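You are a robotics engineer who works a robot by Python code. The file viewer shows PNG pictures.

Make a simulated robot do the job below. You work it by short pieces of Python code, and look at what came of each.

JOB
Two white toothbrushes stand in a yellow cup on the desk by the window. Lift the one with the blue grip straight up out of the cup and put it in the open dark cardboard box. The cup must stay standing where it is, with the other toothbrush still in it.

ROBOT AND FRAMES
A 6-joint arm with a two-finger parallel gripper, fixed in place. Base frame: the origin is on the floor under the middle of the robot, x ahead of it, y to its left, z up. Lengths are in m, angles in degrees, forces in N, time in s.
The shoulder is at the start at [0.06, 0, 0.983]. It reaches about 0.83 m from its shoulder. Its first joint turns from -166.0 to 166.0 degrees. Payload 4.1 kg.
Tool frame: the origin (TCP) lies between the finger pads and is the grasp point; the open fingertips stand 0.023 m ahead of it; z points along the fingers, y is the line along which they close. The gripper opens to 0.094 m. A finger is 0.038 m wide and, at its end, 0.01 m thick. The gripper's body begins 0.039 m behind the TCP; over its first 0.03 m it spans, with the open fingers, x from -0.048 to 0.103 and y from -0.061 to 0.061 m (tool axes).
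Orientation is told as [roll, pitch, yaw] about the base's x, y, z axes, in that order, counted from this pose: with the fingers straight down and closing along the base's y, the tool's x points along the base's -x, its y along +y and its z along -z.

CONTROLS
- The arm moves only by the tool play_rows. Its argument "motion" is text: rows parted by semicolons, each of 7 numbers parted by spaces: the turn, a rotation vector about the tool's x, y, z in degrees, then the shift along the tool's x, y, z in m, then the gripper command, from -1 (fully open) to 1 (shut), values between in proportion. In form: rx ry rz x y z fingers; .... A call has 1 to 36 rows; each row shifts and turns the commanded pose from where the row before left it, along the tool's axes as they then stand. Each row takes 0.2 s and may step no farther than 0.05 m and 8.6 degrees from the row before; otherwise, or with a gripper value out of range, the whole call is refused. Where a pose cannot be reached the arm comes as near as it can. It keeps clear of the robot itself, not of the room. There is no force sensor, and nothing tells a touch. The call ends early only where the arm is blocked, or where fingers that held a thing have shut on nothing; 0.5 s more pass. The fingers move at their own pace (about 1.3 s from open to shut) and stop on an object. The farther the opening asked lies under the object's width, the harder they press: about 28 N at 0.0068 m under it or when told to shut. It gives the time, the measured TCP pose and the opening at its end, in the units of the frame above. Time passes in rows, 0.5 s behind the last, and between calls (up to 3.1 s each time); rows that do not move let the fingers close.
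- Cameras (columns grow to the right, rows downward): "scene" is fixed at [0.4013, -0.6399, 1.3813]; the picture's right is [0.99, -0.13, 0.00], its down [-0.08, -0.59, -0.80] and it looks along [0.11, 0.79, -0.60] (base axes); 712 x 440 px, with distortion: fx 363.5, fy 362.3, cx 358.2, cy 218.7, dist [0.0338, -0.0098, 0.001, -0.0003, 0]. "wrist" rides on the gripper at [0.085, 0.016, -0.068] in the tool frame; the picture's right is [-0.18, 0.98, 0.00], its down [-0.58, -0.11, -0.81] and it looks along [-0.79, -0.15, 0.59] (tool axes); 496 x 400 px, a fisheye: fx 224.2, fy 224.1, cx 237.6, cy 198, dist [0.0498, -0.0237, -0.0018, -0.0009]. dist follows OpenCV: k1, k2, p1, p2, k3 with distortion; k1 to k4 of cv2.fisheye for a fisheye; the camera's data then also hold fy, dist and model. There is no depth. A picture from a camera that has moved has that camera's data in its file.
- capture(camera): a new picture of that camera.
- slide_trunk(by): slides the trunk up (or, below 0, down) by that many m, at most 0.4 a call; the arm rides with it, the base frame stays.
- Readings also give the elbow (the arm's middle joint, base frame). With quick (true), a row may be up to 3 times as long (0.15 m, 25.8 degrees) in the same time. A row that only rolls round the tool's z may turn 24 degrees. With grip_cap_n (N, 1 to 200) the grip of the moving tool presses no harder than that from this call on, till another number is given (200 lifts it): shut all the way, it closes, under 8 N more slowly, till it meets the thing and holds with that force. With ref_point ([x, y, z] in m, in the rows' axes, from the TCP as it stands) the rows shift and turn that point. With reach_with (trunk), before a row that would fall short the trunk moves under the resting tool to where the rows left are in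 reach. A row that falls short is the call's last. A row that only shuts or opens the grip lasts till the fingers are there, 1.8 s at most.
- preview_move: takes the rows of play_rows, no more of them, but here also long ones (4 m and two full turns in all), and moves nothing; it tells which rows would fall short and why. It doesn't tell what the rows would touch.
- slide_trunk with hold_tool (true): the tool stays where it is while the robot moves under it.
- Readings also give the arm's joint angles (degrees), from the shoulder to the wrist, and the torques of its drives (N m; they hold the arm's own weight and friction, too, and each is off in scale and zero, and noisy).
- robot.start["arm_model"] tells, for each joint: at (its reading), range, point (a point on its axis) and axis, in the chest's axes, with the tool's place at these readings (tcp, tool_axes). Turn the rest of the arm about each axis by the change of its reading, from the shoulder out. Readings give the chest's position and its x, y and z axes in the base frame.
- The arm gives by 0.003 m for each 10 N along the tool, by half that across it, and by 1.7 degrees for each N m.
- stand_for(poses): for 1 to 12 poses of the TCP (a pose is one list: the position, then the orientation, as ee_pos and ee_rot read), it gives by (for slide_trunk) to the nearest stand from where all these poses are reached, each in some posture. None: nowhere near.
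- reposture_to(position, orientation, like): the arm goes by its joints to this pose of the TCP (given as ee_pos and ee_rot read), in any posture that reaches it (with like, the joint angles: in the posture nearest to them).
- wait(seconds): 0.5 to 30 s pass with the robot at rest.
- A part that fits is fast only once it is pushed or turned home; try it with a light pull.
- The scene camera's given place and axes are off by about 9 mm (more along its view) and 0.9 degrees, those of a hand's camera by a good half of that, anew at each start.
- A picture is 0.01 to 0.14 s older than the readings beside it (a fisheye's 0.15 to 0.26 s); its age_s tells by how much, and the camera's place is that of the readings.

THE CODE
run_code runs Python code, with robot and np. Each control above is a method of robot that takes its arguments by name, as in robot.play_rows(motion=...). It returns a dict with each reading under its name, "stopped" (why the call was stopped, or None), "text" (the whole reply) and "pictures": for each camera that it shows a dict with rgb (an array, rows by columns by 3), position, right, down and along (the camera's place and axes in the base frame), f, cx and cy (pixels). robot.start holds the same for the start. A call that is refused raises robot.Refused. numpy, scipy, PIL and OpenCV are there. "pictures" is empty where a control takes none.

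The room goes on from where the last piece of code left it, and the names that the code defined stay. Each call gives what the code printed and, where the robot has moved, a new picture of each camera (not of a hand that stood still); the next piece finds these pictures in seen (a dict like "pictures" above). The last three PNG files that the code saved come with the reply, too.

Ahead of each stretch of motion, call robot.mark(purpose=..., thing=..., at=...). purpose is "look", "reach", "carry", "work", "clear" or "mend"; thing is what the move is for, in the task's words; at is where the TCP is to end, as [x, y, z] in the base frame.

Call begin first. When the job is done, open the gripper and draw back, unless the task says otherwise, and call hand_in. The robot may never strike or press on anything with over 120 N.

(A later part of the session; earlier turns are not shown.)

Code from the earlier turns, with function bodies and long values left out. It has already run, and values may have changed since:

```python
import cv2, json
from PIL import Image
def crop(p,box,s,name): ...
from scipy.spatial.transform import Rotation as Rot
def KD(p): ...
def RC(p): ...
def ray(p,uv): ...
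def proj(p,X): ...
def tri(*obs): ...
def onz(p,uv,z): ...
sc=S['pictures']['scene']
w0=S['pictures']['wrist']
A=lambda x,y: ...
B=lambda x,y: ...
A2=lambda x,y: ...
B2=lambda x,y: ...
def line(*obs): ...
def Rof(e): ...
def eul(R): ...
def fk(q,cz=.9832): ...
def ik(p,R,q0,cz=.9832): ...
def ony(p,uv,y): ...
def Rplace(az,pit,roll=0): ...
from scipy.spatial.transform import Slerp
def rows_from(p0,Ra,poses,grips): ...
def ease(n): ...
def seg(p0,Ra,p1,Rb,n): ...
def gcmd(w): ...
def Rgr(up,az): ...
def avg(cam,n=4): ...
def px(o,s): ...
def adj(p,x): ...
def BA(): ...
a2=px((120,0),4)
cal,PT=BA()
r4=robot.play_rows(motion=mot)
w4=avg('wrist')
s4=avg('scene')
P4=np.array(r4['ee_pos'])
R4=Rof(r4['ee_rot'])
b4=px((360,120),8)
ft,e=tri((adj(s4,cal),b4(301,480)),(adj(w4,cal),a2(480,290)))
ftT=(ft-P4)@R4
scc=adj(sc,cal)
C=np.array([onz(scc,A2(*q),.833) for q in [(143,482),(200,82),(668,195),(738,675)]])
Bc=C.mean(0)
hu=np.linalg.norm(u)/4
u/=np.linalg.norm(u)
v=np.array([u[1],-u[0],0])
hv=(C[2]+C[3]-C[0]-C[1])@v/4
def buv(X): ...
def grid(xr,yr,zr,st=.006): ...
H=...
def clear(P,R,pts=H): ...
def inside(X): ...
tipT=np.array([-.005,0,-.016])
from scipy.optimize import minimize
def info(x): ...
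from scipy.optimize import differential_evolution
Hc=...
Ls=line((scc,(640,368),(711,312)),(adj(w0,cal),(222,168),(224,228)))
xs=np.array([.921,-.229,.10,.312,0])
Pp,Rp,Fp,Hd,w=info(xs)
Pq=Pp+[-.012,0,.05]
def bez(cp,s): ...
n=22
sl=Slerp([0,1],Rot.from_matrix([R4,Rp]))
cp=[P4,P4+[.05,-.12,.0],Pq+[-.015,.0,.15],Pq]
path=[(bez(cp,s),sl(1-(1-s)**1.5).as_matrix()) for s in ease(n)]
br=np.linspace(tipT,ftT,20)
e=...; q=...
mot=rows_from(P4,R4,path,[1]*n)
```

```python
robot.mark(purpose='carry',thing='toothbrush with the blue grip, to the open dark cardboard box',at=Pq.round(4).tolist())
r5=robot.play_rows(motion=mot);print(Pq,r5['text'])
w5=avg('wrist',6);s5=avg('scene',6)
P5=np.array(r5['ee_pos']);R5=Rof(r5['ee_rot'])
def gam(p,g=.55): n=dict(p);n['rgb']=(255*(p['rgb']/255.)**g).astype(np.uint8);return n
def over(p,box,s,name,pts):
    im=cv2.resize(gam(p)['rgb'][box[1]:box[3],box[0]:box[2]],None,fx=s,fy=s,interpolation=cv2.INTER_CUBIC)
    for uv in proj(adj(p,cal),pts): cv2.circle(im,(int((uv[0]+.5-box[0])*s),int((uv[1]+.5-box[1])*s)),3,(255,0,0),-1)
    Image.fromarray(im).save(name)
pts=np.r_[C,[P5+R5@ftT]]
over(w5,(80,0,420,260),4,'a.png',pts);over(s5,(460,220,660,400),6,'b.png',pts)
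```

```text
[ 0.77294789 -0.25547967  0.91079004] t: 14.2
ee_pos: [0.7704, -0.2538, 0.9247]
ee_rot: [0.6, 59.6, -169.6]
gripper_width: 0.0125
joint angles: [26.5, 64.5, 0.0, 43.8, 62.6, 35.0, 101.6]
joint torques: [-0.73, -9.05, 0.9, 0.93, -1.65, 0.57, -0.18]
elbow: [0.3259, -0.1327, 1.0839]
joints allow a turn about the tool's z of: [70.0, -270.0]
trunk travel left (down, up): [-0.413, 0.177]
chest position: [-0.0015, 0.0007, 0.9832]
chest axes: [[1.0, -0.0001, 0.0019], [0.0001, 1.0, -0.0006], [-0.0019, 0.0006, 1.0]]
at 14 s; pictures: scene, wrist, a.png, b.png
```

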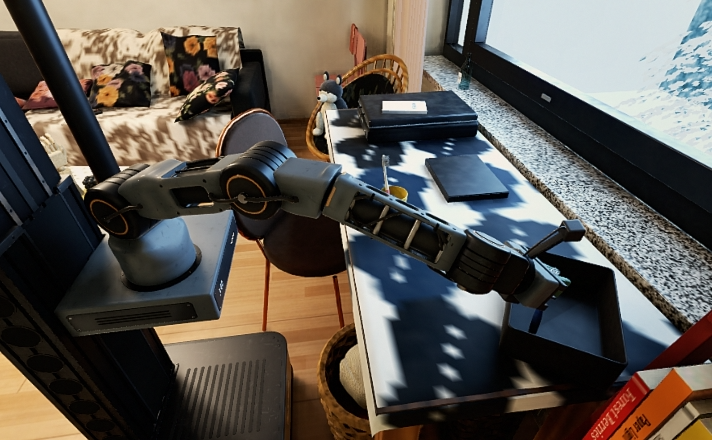

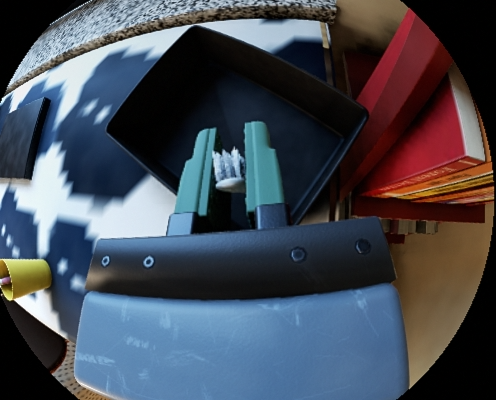

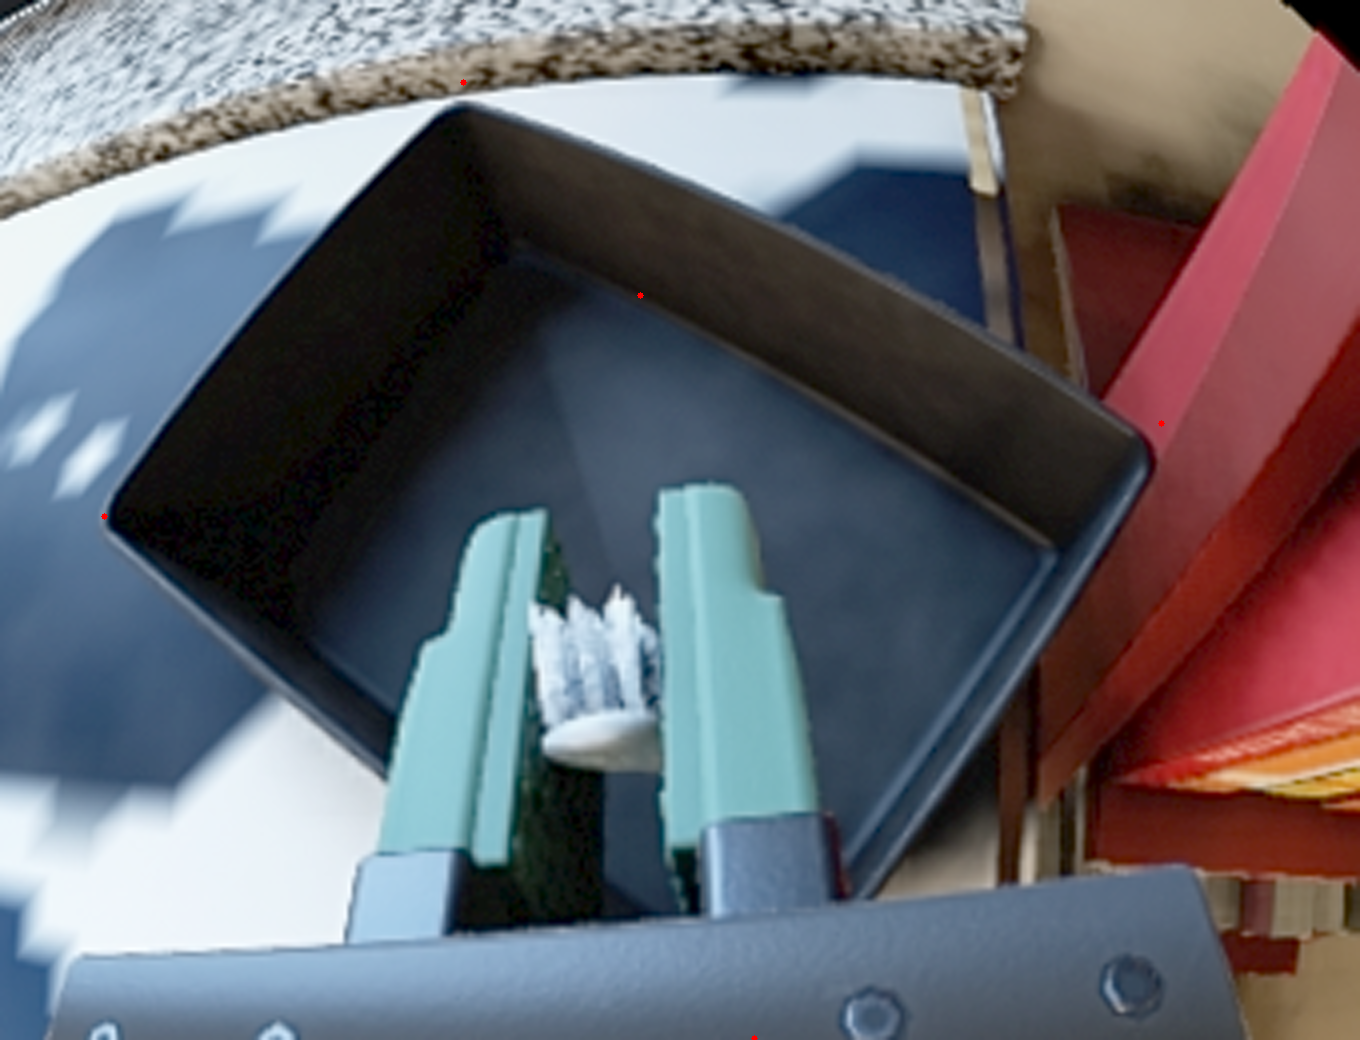

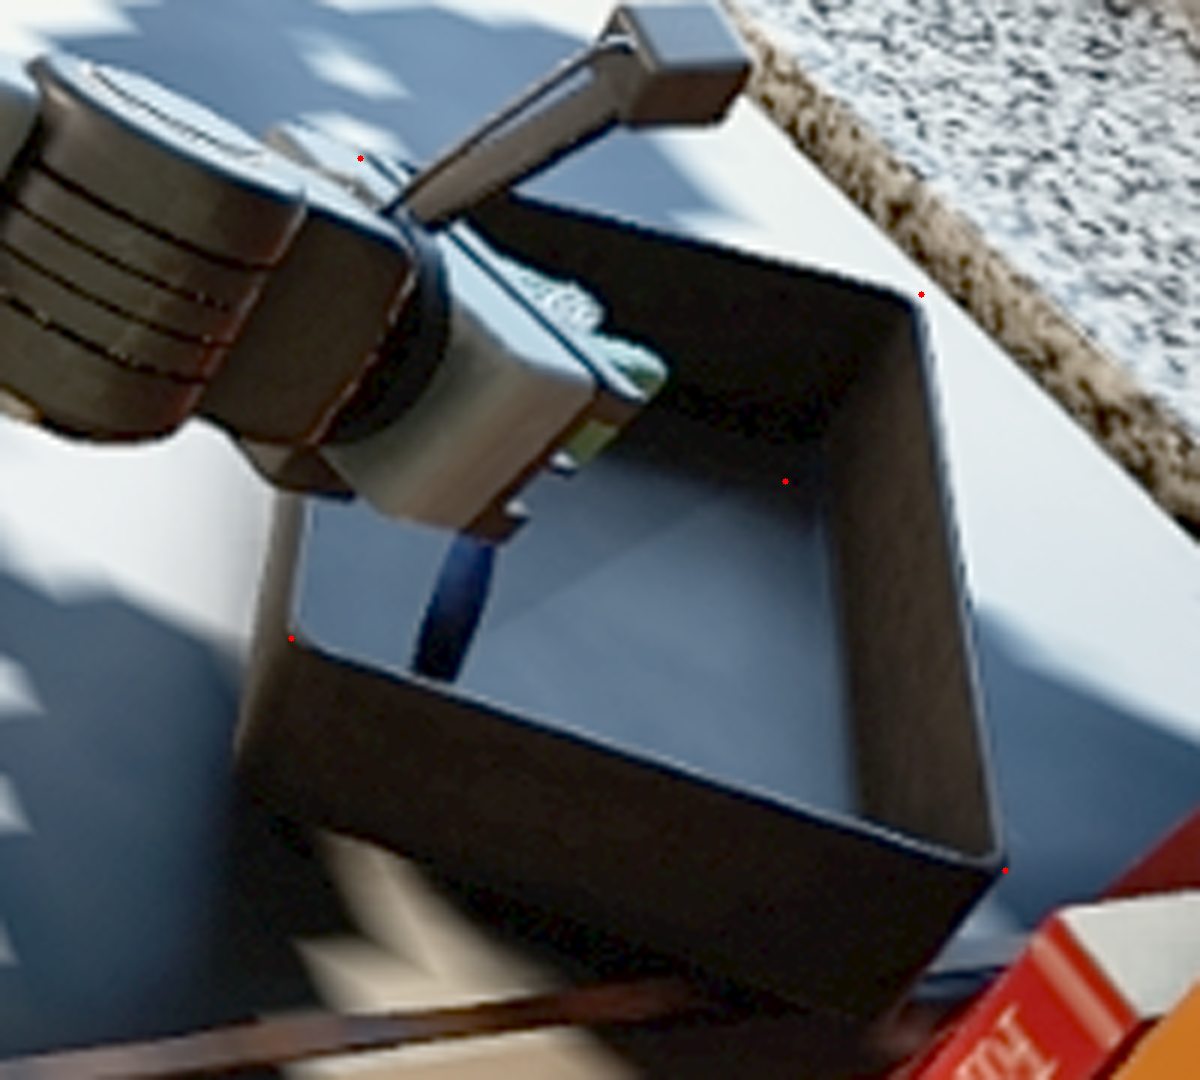

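```python
a5=px((80,0),4);b5=px((460,220),6)
W5=adj(w5,cal);S5=adj(s5,cal)
def onplane(p,uv,P,nrm):
    o,d=ray(p,uv);return o+d*((P-o)@nrm)/(d@nrm)
for q_ in [(474,548),(455,610),(433,672)]:
    X=onplane(S5,b5(*q_),P5,R5[:,1]);print('grip',X.round(4),((X-P5)@R5).round(4))
X,e=tri((S5,b5(575,305)),(W5,a5(595,650)));print('bristles top',X,e,((X-P5)@R5).round(4))
X=onplane(W5,a5(607,735),P5,R5[:,1]);print('head top',X,((X-P5)@R5).round(4))
o,d=ray(W5,a5(607,735))
for t in (.085,.095,.105): print(t,((o+d*t-P5)@R5).round(4))
print('c1',tri((scc,A2(200,85)),(W5,a5(103,520))))
print('c2',tri((S5,b5(920,295)),(W5,a5(458,95))))
print('c3',tri((S5,b5(1004,870)),(W5,a5(1162,445))))
print('floor c2',tri((S5,b5(815,500)),(W5,a5(515,250))))
for z in (.748,.752,.756): print(z,buv(onz(W5,a5(1055,550),z)).round(3),buv(onz(W5,a5(800,392),z)).round(3),buv(onz(S5,b5(845,720),z)).round(3),buv(onz(W5,a5(350,680),z)).round(3),buv(onz(W5,a5(900,790),z)).round(3))
im=cv2.resize(gam(s5,.45)['rgb'][260:360,495:595],None,fx=10,fy=10,interpolation=cv2.INTER_CUBIC);Image.fromarray(im).save('a.png')
```

```text
grip [ 0.7849 -0.2517  0.8408] [-0.0649  0.      0.0551]
grip [ 0.7885 -0.2513  0.8098] [-0.0899  0.      0.0739]
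grip [ 0.7909 -0.251   0.7774] [-0.1166 -0.      0.0923]
bristles top [ 0.7762 -0.2552  0.9499] [0.0018, 0.0018] [ 0.0245  0.0025 -0.008 ]
head top [ 0.76814693 -0.25410191  0.94154392] [ 0.0134  0.     -0.0105]
0.085 [ 0.0176  0.001  -0.0142]
0.095 [ 0.0102 -0.0008 -0.0077]
0.105 [ 0.0027 -0.0025 -0.0013]
c1 (array([ 0.8414, -0.0743,  0.8353]), [0.0007, 0.0007])
c2 (array([ 1.0072, -0.156 ,  0.8228]), [0.0014, 0.0014])
c3 (array([ 0.8691, -0.3639,  0.8336]), [0.0023, 0.0023])
floor c2 (array([ 1.0466, -0.1315,  0.6805]), [0.0015, 0.0015])
0.748 [[-0.115  0.085 -0.085]] [[-0.012  0.083 -0.085]] [[-0.003  0.089 -0.085]] [[ 0.057 -0.091 -0.085]] [[-0.116 -0.013 -0.085]]
0.752 [[-0.114  0.083 -0.081]] [[-0.013  0.081 -0.081]] [[-0.006  0.087 -0.081]] [[ 0.055 -0.091 -0.081]] [[-0.116 -0.014 -0.081]]
0.756 [[-0.114  0.08  -0.077]] [[-0.015  0.079 -0.077]] [[-0.01   0.085 -0.077]] [[ 0.053 -0.09  -0.077]] [[-0.116 -0.015 -0.077]]
at 14 s; pictures: a.png
```

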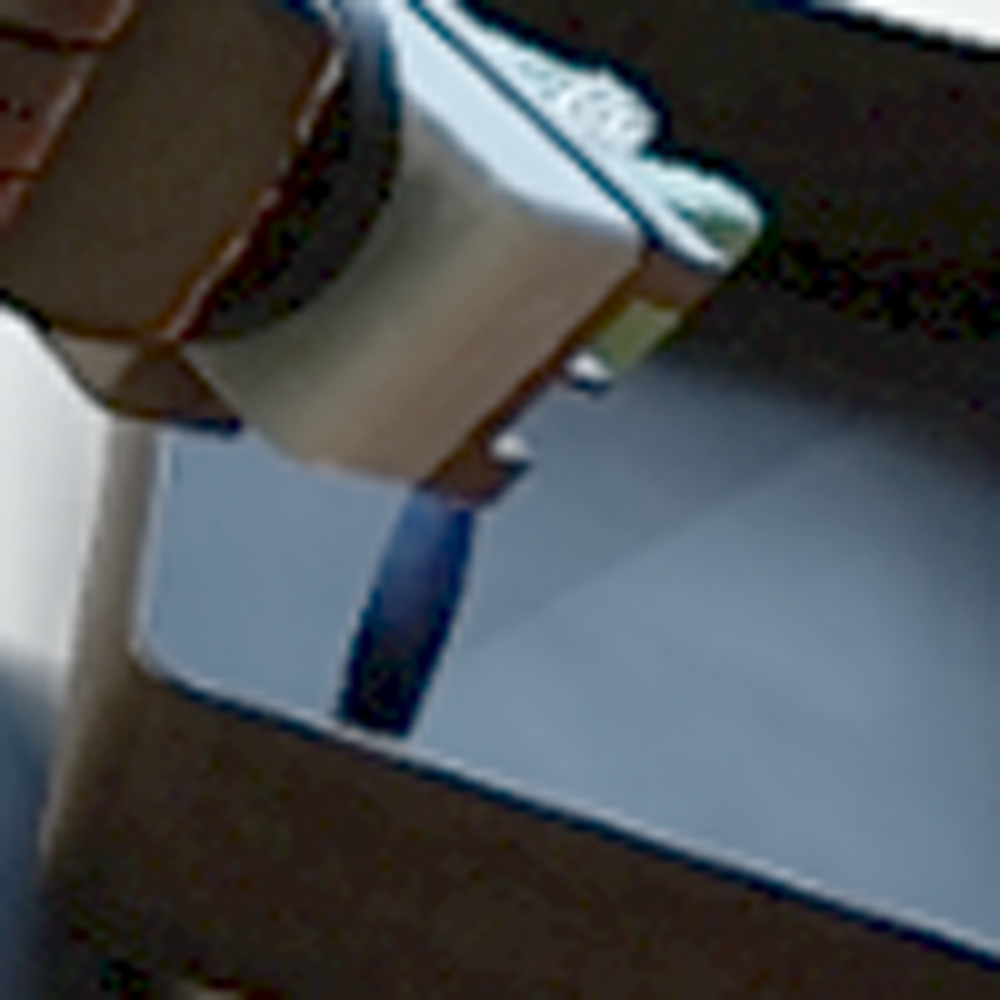

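```python
print(robot.preview_move(motion='0 0 0 0 0 0.1 1')['text'])
print('from measured',P5+R5[:,2]*.1,'from commanded',Pq+Rp[:,2]*.1)
F5=np.array([.793,-.2505,.752])
Fc=C[0]+u*.018+v*.018;Fc[2]=.752;print(Fc)
D=Fc-F5
cp=[np.zeros(3),np.array([0,0,.024]),np.array([D[0]*.3,D[1]*.3,.026]),np.array([D[0],D[1],.022])]
path=[(P5+bez(cp,s),R5) for s in ease(9)]
bl=np.linspace([0,0,0],(F5-P5)@R5,25)
for p,R in path: print(p.round(4),round(clear(p,R,bl),3),round(clear(p,R),3))
mot=rows_from(P5,R5,path,[1]*9);print(robot.preview_move(motion=mot)['text'])
```

```text
would fall short: row 1 (row 1: the arm is stretched; short by 0.066 m and 0.0 degrees; no clear posture reaches the last pose from here; with reach_with the robot looks for a place from which the rows are in reach)
from measured [ 0.85541877 -0.23926081  0.8740994 ] from commanded [ 0.85718483 -0.24062642  0.85898733]
[ 0.74490279 -0.26467099  0.752     ]
[ 0.7703 -0.2538  0.9271] 0.044 0.066
[ 0.7697 -0.254   0.9328] 0.044 0.072
[ 0.7674 -0.2547  0.9392] 0.043 0.078
[ 0.7625 -0.2561  0.9444] 0.04 0.082
[ 0.7547 -0.2584  0.9474] 0.035 0.085
[ 0.7447 -0.2614  0.9483] 0.028 0.085
[ 0.7341 -0.2645  0.9479] 0.021 0.085
[ 0.7257 -0.267   0.9471] 0.015 0.084
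[ 0.7223 -0.268   0.9467] 0.012 0.084
every row is in reach
at 14 s; pictures: scene, wrist
```

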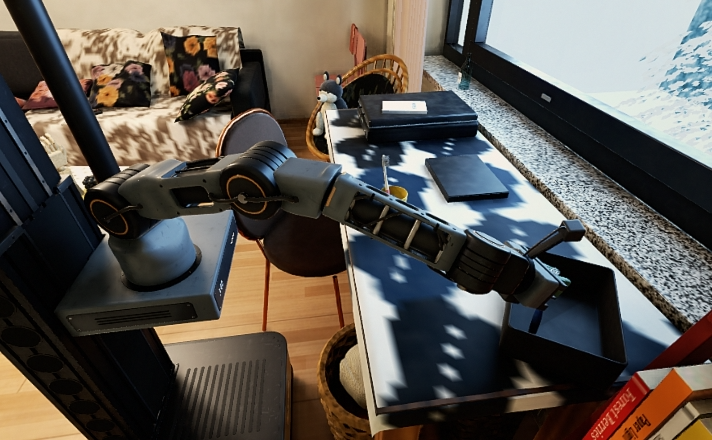

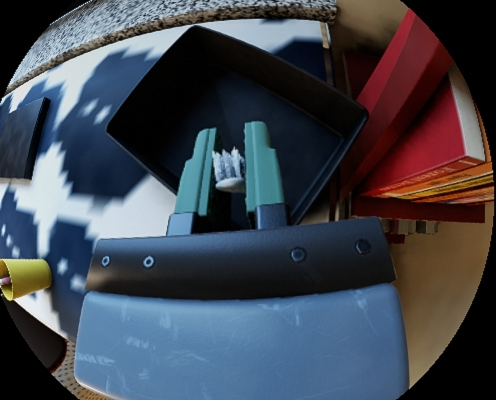

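```python
for dz in (.3,-.3):
    d=R5.T@np.array([.02,0,dz]);print(robot.preview_move(motion=f'0 0 0 {d[0]:.5f} {d[1]:.5f} {d[2]:.5f} 1')['text'])
    for nm,P,R in (('meas',P5,R5),('cmd',Pq,Rp)):
        print(nm,round(np.linalg.norm(P+R@d-R[:,2]*.177-[.0604,0,.9832])-.653,4))
for nm,P,R in (('meas',P5,R5),('cmd',Pq,Rp)): print(nm,np.linalg.norm(P-R[:,2]*.077-[.0604,0,.9832])-.653)
```

```text
would fall short: row 1 (row 1: the arm is stretched; short by 0.183 m and 0.0 degrees; no clear posture reaches the last pose from here; with reach_with the robot looks for a place from which the rows are in reach)
meas 0.0706
cmd 0.073
would fall short: row 1 (row 1: the arm is stretched; short by 0.13 m and 0.0 degrees; the last pose is in reach with the trunk moved by -0.2 m; with reach_with the robot looks for a place from which the rows are in reach)
meas 0.0444
cmd 0.0492
meas 0.04415868641911769
cmd 0.04828355471143997
at 14 s; pictures: scene, wrist
```

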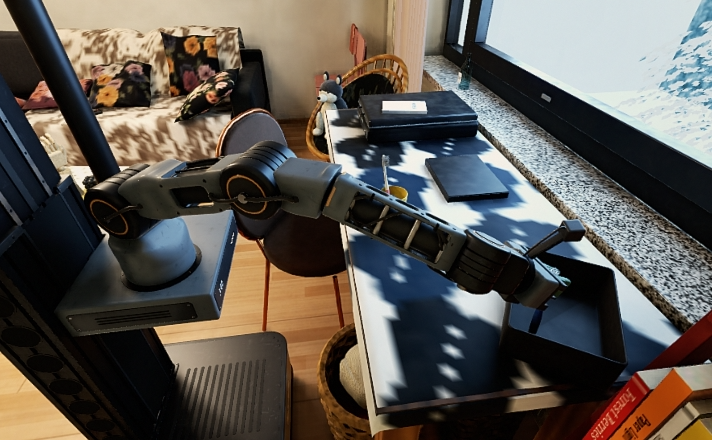

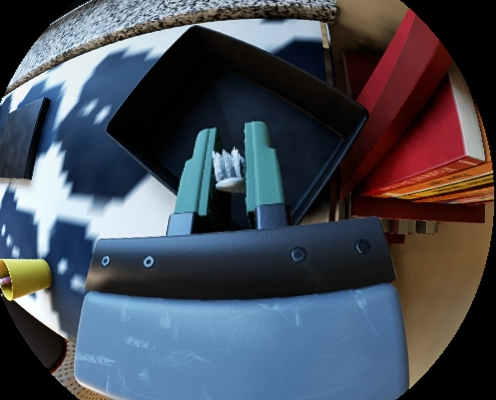

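```python
Fc=C[0]+u*.019+v*.019;Fc[2]=.752;D=Fc-F5
cp=[np.zeros(3),np.array([0,0,.021]),np.array([D[0]*.3,D[1]*.3,.021]),np.array([D[0],D[1],.017])]
path=[(P5+bez(cp,s),R5) for s in ease(8)]
mot=rows_from(P5,R5,path,[1]*8)
robot.mark(purpose='mend',thing='toothbrush with the blue grip, swivelled in the fingers',at=path[-1][0].round(4).tolist())
r6=robot.play_rows(motion=mot);print(path[-1][0],r6['text'])
w6=avg('wrist',6);s6=avg('scene',6)
P6=np.array(r6['ee_pos']);R6=Rof(r6['ee_rot'])
pts=np.r_[C,[P6,P6-[0,0,.174],P6-[0,0,.09]]]
over(w6,(80,0,420,260),4,'a.png',pts);over(s6,(460,220,660,400),6,'b.png',pts)
```

```text
[ 0.72368072 -0.26765271  0.9417    ] t: 16.1
ee_pos: [0.7272, -0.2686, 0.9294]
ee_rot: [0.3, 58.8, -169.7]
gripper_width: 0.0124
joint angles: [29.7, 54.8, 0.0, 60.7, 71.3, 35.1, 89.0]
joint torques: [0.13, -30.45, 0.55, -9.81, 0.67, 0.3, -0.01]
elbow: [0.3012, -0.1386, 1.1353]
joints allow a turn about the tool's z of: [80.0, -260.0]
trunk travel left (down, up): [-0.413, 0.177]
chest position: [-0.0011, -0.0006, 0.984]
chest axes: [[1.0, -0.0001, 0.0], [0.0001, 1.0, 0.0], [0.0, 0.0, 1.0]]
at 16 s; pictures: scene, wrist, a.png, b.png
```

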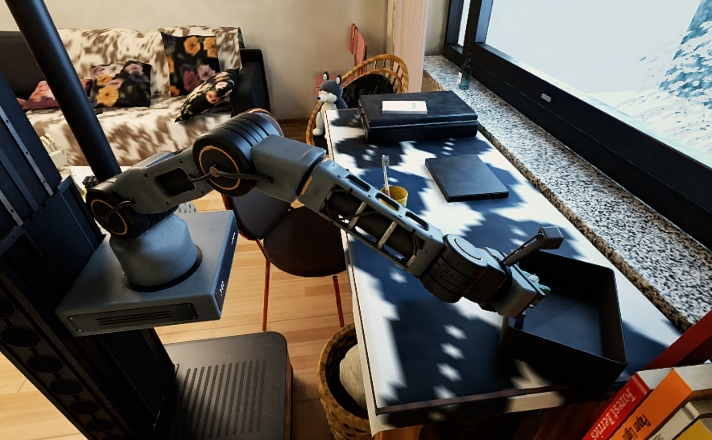

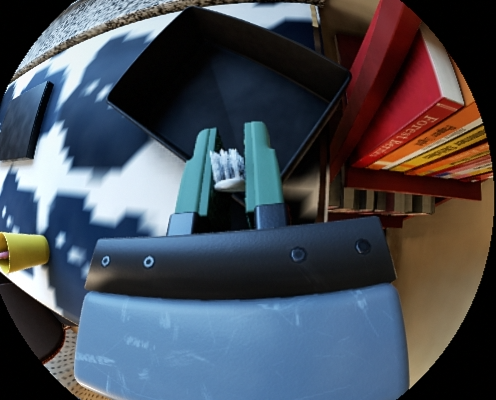

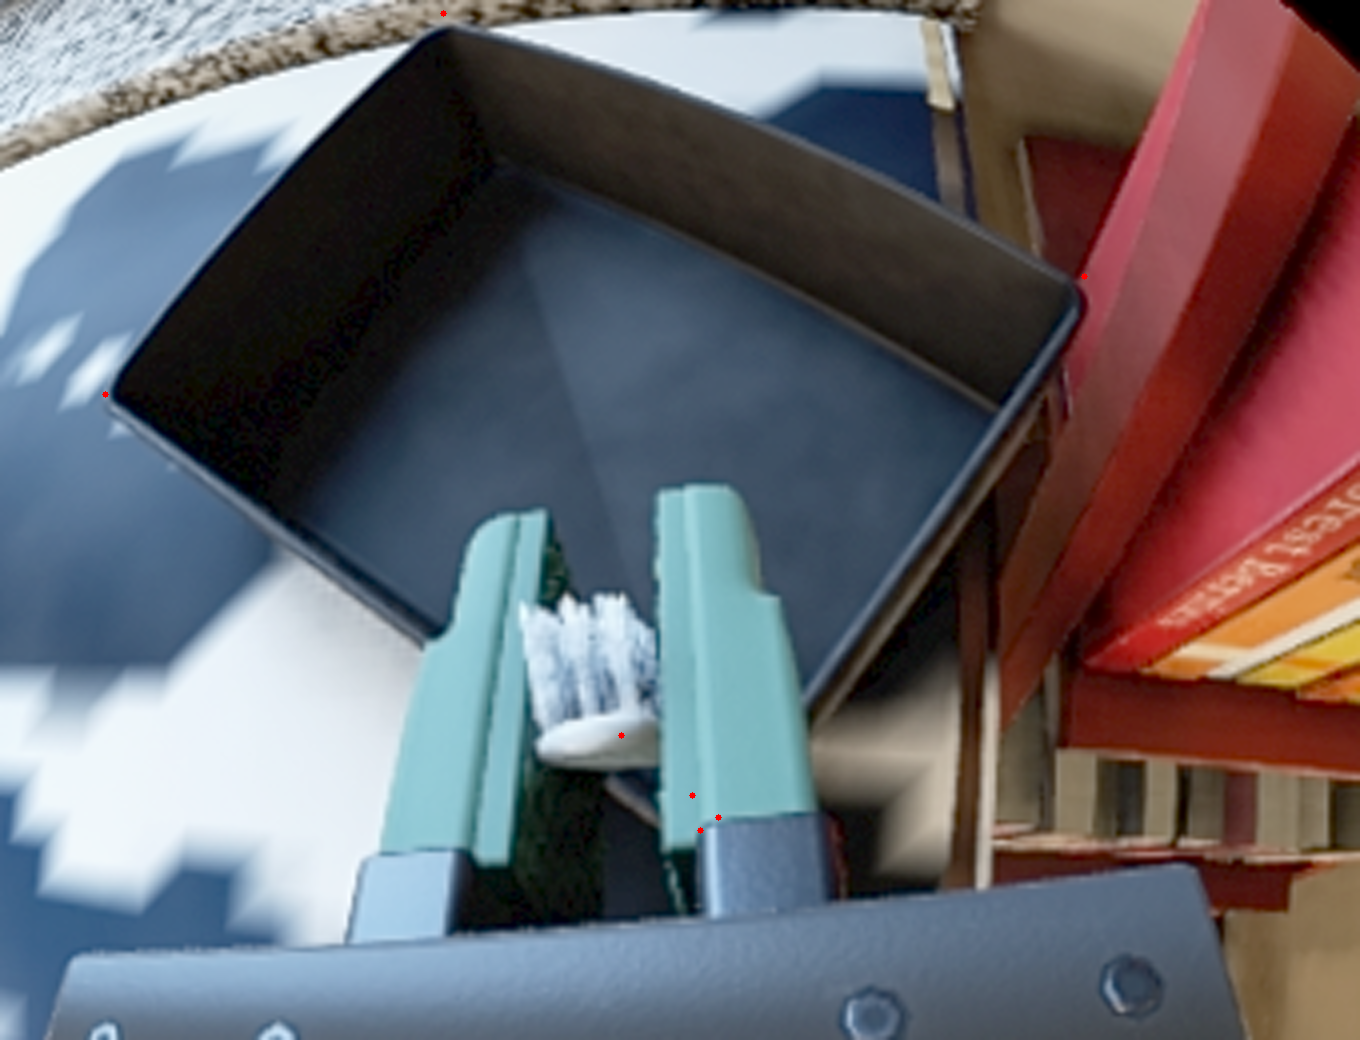

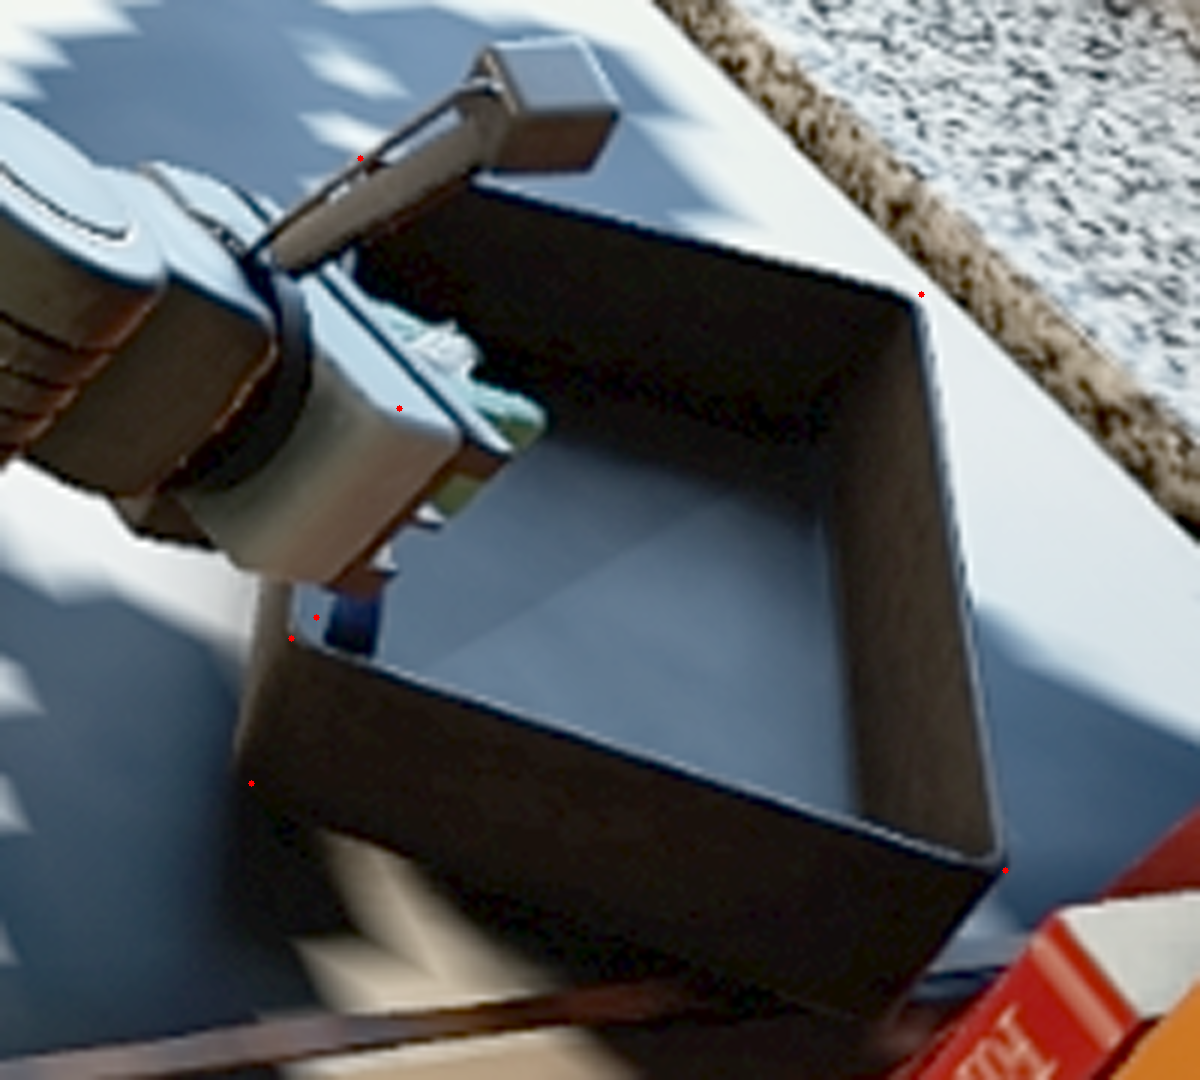

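```python
S6=adj(s6,cal)
X=onplane(S6,b5(353,628),P6,R6[:,1]);d=(X-P6)/np.linalg.norm(X-P6);F6=P6+d*.172;print(X,np.degrees(np.arccos(-d[2])),F6,inside(F6))
F=F6.copy();F[2]=.752
def Rfrom(z,b):
    z=z/np.linalg.norm(z);x=b-z*(b@z);x/=np.linalg.norm(x);return np.c_[x,np.cross(z,x),z]
def bdir(az,lean): a,l=np.radians([az,lean]);return np.array([np.sin(l)*np.cos(a),np.sin(l)*np.sin(a),np.cos(l)])
for laz,haz,pit in [(15,0,12),(20,0,12),(20,0,8),(18,-3,10),(20,3,10),(25,2,10)]:
    for lean in np.arange(45,10,-.5):
        b=bdir(laz,lean);P=F+b*.172;R=Rfrom(Rplace(haz,pit)[:,2],b)
        if np.linalg.norm(P-R[:,2]*.177-[.06,0,.9832])<.644:break
    print(laz,haz,pit,lean,P.round(3),'out of plane',np.degrees(np.arcsin(bdir(laz,lean+90)@R[:,1])).round(0),round(clear(P,R),3),inside(F+bdir(laz,90)*.19).round(3),ik(P,R,r6['joint angles'])[0].round(0))
```

```text
[ 0.74255089 -0.26615938  0.82842641] 8.751316454403204 [ 0.75304452 -0.264491    0.75940242] [0.21416005 0.02148278 0.15458751 0.02515165]
15 0 12 26.5 [ 0.827 -0.245  0.906] out of plane -15.0 0.034 [0.075 0.16  0.025 0.155] [ 22.  77.   0.  32. 105.  23.  62.]
20 0 12 28.5 [ 0.83  -0.236  0.903] out of plane -20.0 0.03 [0.064 0.171 0.038 0.142] [ 22.  77.   0.  32. 106.  22.  58.]
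20 0 8 29.0 [ 0.831 -0.236  0.902] out of plane -21.0 0.026 [0.064 0.171 0.038 0.142] [ 22.  78.   0.  32. 118.  24.  47.]
18 -3 10 29.5 [ 0.834 -0.238  0.902] out of plane -22.0 0.027 [0.069 0.167 0.032 0.147] [ 21.  78.   0.  32. 117.  20.  47.]
20 3 10 27.0 [ 0.826 -0.238  0.905] out of plane -17.0 0.031 [0.064 0.171 0.038 0.142] [ 23.  77.   0.  32. 108.  27.  58.]
25 2 10 30.0 [ 0.831 -0.228  0.901] out of plane -24.0 0.025 [0.055 0.181 0.051 0.129] [ 21.  78.   0.  33. 111.  25.  51.]
at 16 s; pictures: none, as the robot has not moved
```

```python
b1_=bdir(22,29.5);Pe=F+b1_*.1715;Re=Rfrom(Rplace(-1,11)[:,2],b1_)
b0_=(P6-F6)/np.linalg.norm(P6-F6)
Pd=P6.copy();Pd[2]=.9205
rad0=np.linalg.norm(Pd-F);bs=(Pd-F)/rad0;print(rad0)
path=[(P6+(Pd-P6)*.4,R6),(P6+(Pd-P6)*.85,R6)]
n=12
for s in ease(n):
    b=bs+(b1_-bs)*s;b/=np.linalg.norm(b)
    rad=rad0+(.1712-rad0)*s
    z=R6[:,2]+(Re[:,2]-R6[:,2])*(1-(1-s)**1.2)
    path.append((F+b*rad,Rfrom(z,b)))
q=r6['joint angles']
for p,R in path:
    q,e=ik(p,R,q);print(p.round(4),round(clear(p,R),3),q.round(0),round(e,4))
mot=rows_from(P6,R6,path,[1]*len(path));pv=robot.preview_move(motion=mot)['text'];print(pv);assert 'every row' in pv
robot.mark(purpose='carry',thing='toothbrush with the blue grip, into the open dark cardboard box',at=path[-1][0].round(4).tolist())
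r7=robot.play_rows(motion=mot);print(r7['text'])
w7=avg('wrist',6);s7=avg('scene',6)
P7=np.array(r7['ee_pos']);R7=Rof(r7['ee_rot'])
pts=np.r_[C,np.linspace(F,P7,5)]
over(w7,(0,0,496,300),3,'a.png',pts);over(s7,(460,220,660,400),6,'b.png',pts)
```

```text
0.17052000844445134
[ 0.7272 -0.2686  0.9258] 0.063 [30. 55.  0. 61. 72. 35. 89.] 0.0
[ 0.7272 -0.2686  0.9218] 0.059 [30. 56.  0. 61. 72. 35. 88.] 0.0
[ 0.7291 -0.2679  0.9208] 0.058 [29. 56.  0. 61. 73. 34. 87.] 0.0
[ 0.7346 -0.266   0.9216] 0.059 [29. 56.  0. 60. 76. 33. 85.] 0.0
[ 0.7431 -0.263   0.9223] 0.059 [28. 57.  0. 59. 80. 32. 82.] 0.0
[ 0.7541 -0.2592  0.9226] 0.061 [27. 58.  0. 58. 85. 30. 78.] 0.0
[ 0.7669 -0.2547  0.9219] 0.063 [26. 60.  0. 56. 91. 29. 73.] 0.0
[ 0.7806 -0.25    0.92  ] 0.058 [25. 63.  0. 53. 97. 27. 67.] 0.0
[ 0.7941 -0.2454  0.9168] 0.05 [ 24.  65.   0.  50. 103.  26.  61.] 0.0
[ 0.8064 -0.2412  0.9128] 0.042 [ 23.  68.   0.  46. 108.  24.  56.] 0.0
[ 0.8167 -0.2377  0.9085] 0.035 [ 22.  71.   0.  42. 112.  23.  52.] 0.0
[ 0.8245 -0.2351  0.9047] 0.03 [ 22.  74.   0.  38. 114.  22.  50.] 0.0
[ 0.8295 -0.2335  0.902 ] 0.028 [ 21.  76.   0.  35. 114.  22.  49.] 0.0
[ 0.8312 -0.2329  0.901 ] 0.027 [ 21.  77.   0.  34. 113.  22.  49.] 0.0
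every row is in reach
t: 19.3
ee_pos: [0.8304, -0.2341, 0.9007]
ee_rot: [44.8, 73.8, -134.6]
gripper_width: 0.0124
joint angles: [21.2, 76.9, 0.0, 33.5, 111.3, 21.7, 51.5]
joint torques: [0.03, -30.71, 0.44, -8.82, 0.58, 0.84, -0.03]
elbow: [0.3509, -0.1127, 1.0175]
joints allow a turn about the tool's z of: [120.0, -220.0]
trunk travel left (down, up): [-0.413, 0.177]
chest position: [-0.0011, -0.0005, 0.9841]
chest axes: [[1.0, -0.0001, 0.0], [0.0001, 1.0, -0.0001], [0.0, 0.0001, 1.0]]
at 19 s; pictures: scene, wrist, a.png, b.png
```

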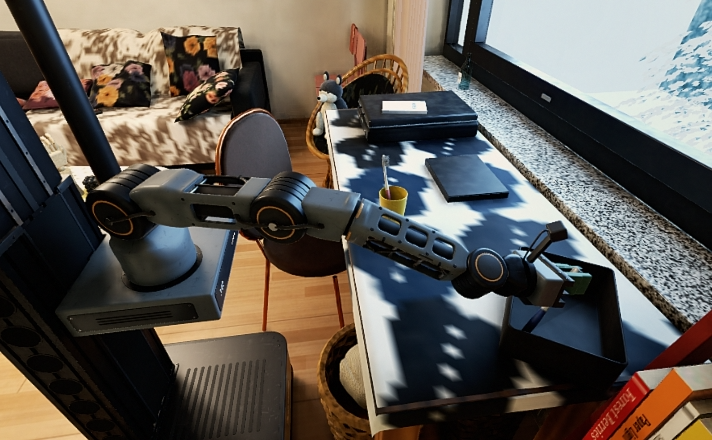

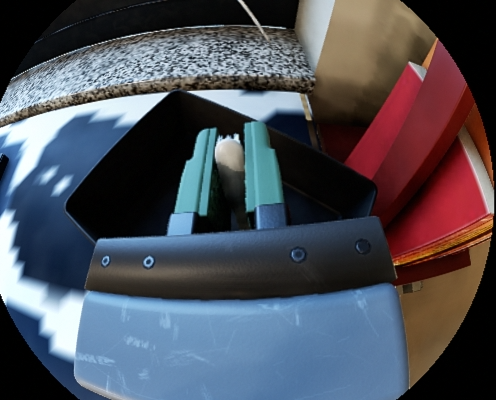

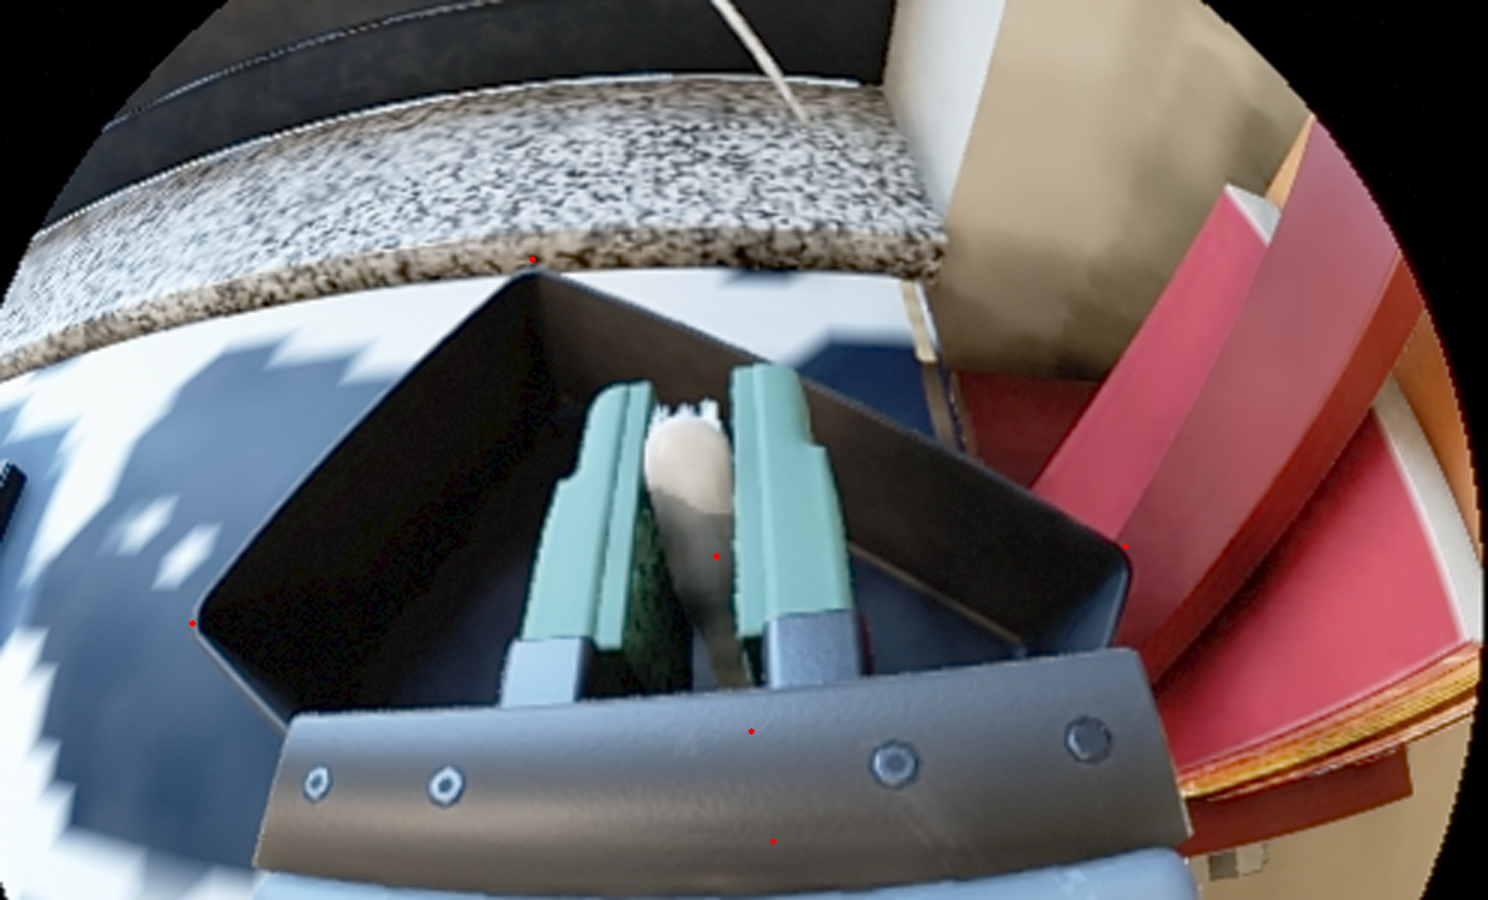

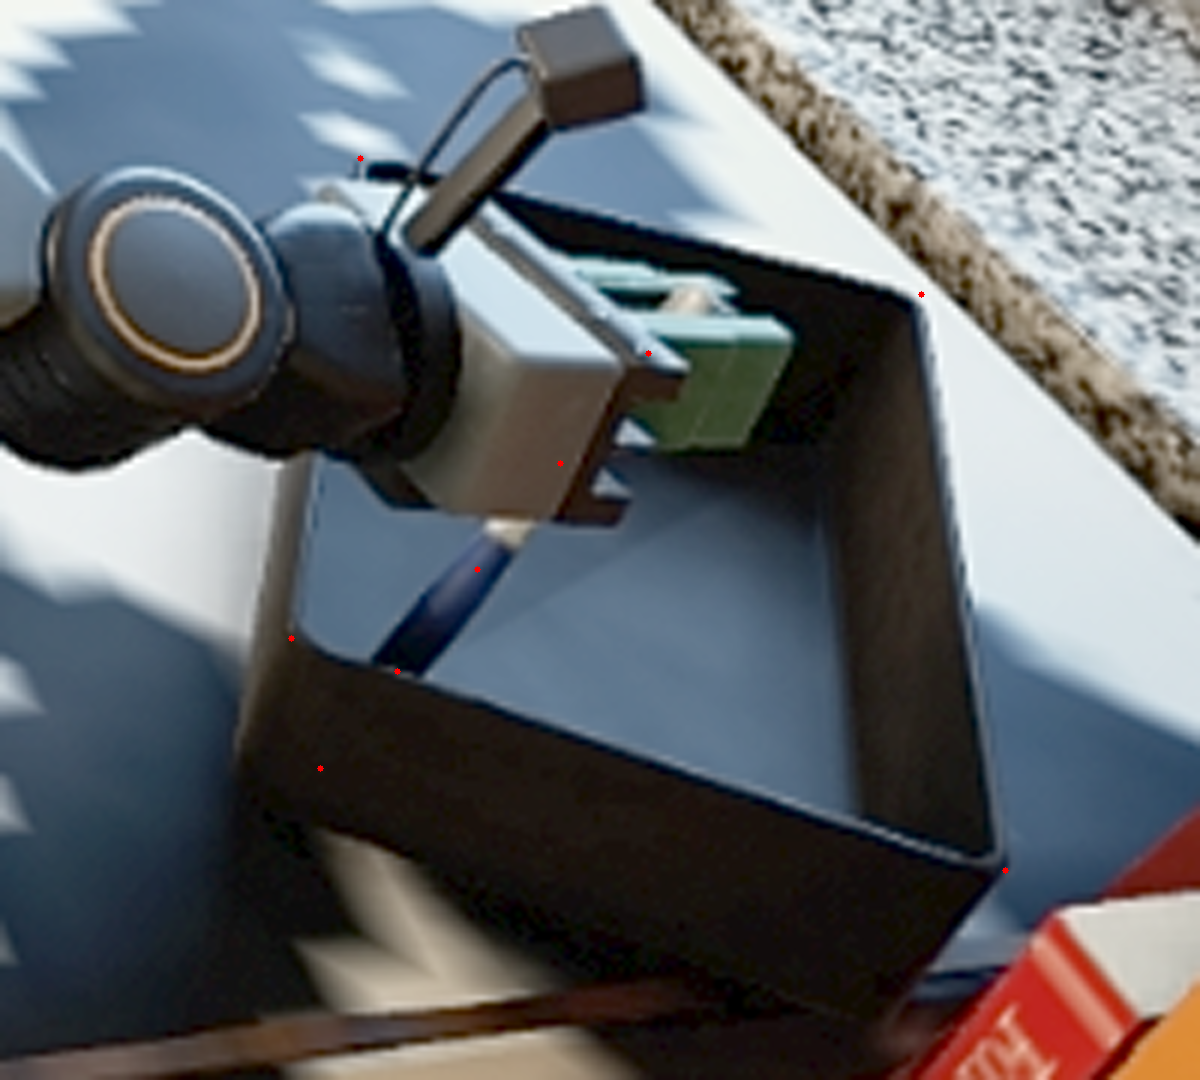

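```python
robot.mark(purpose='clear',thing='toothbrush with the blue grip',at=P7.round(4).tolist())
r8=robot.play_rows(motion='0 0 0 0 0 0 -0.2');print(r8['text'])
w8=avg('wrist',4);s8=avg('scene',4)
over(w8,(0,0,496,300),3,'a.png',C);over(s8,(460,220,660,400),6,'b.png',C)
```

```text
t: 20.4
ee_pos: [0.8302, -0.2339, 0.9007]
ee_rot: [45.8, 74.2, -134.1]
gripper_width: 0.0565
joint angles: [21.1, 76.6, 0.0, 34.1, 113.6, 21.7, 49.3]
joint torques: [0.31, -33.51, 1.03, -9.78, 0.55, 0.94, -0.05]
elbow: [0.3509, -0.1117, 1.0236]
joints allow a turn about the tool's z of: [120.0, -220.0]
trunk travel left (down, up): [-0.413, 0.177]
chest position: [-0.0011, -0.0005, 0.984]
chest axes: [[1.0, 0.0, 0.0], [0.0, 1.0, 0.0], [0.0, 0.0, 1.0]]
at 21 s; pictures: scene, wrist, a.png, b.png
```

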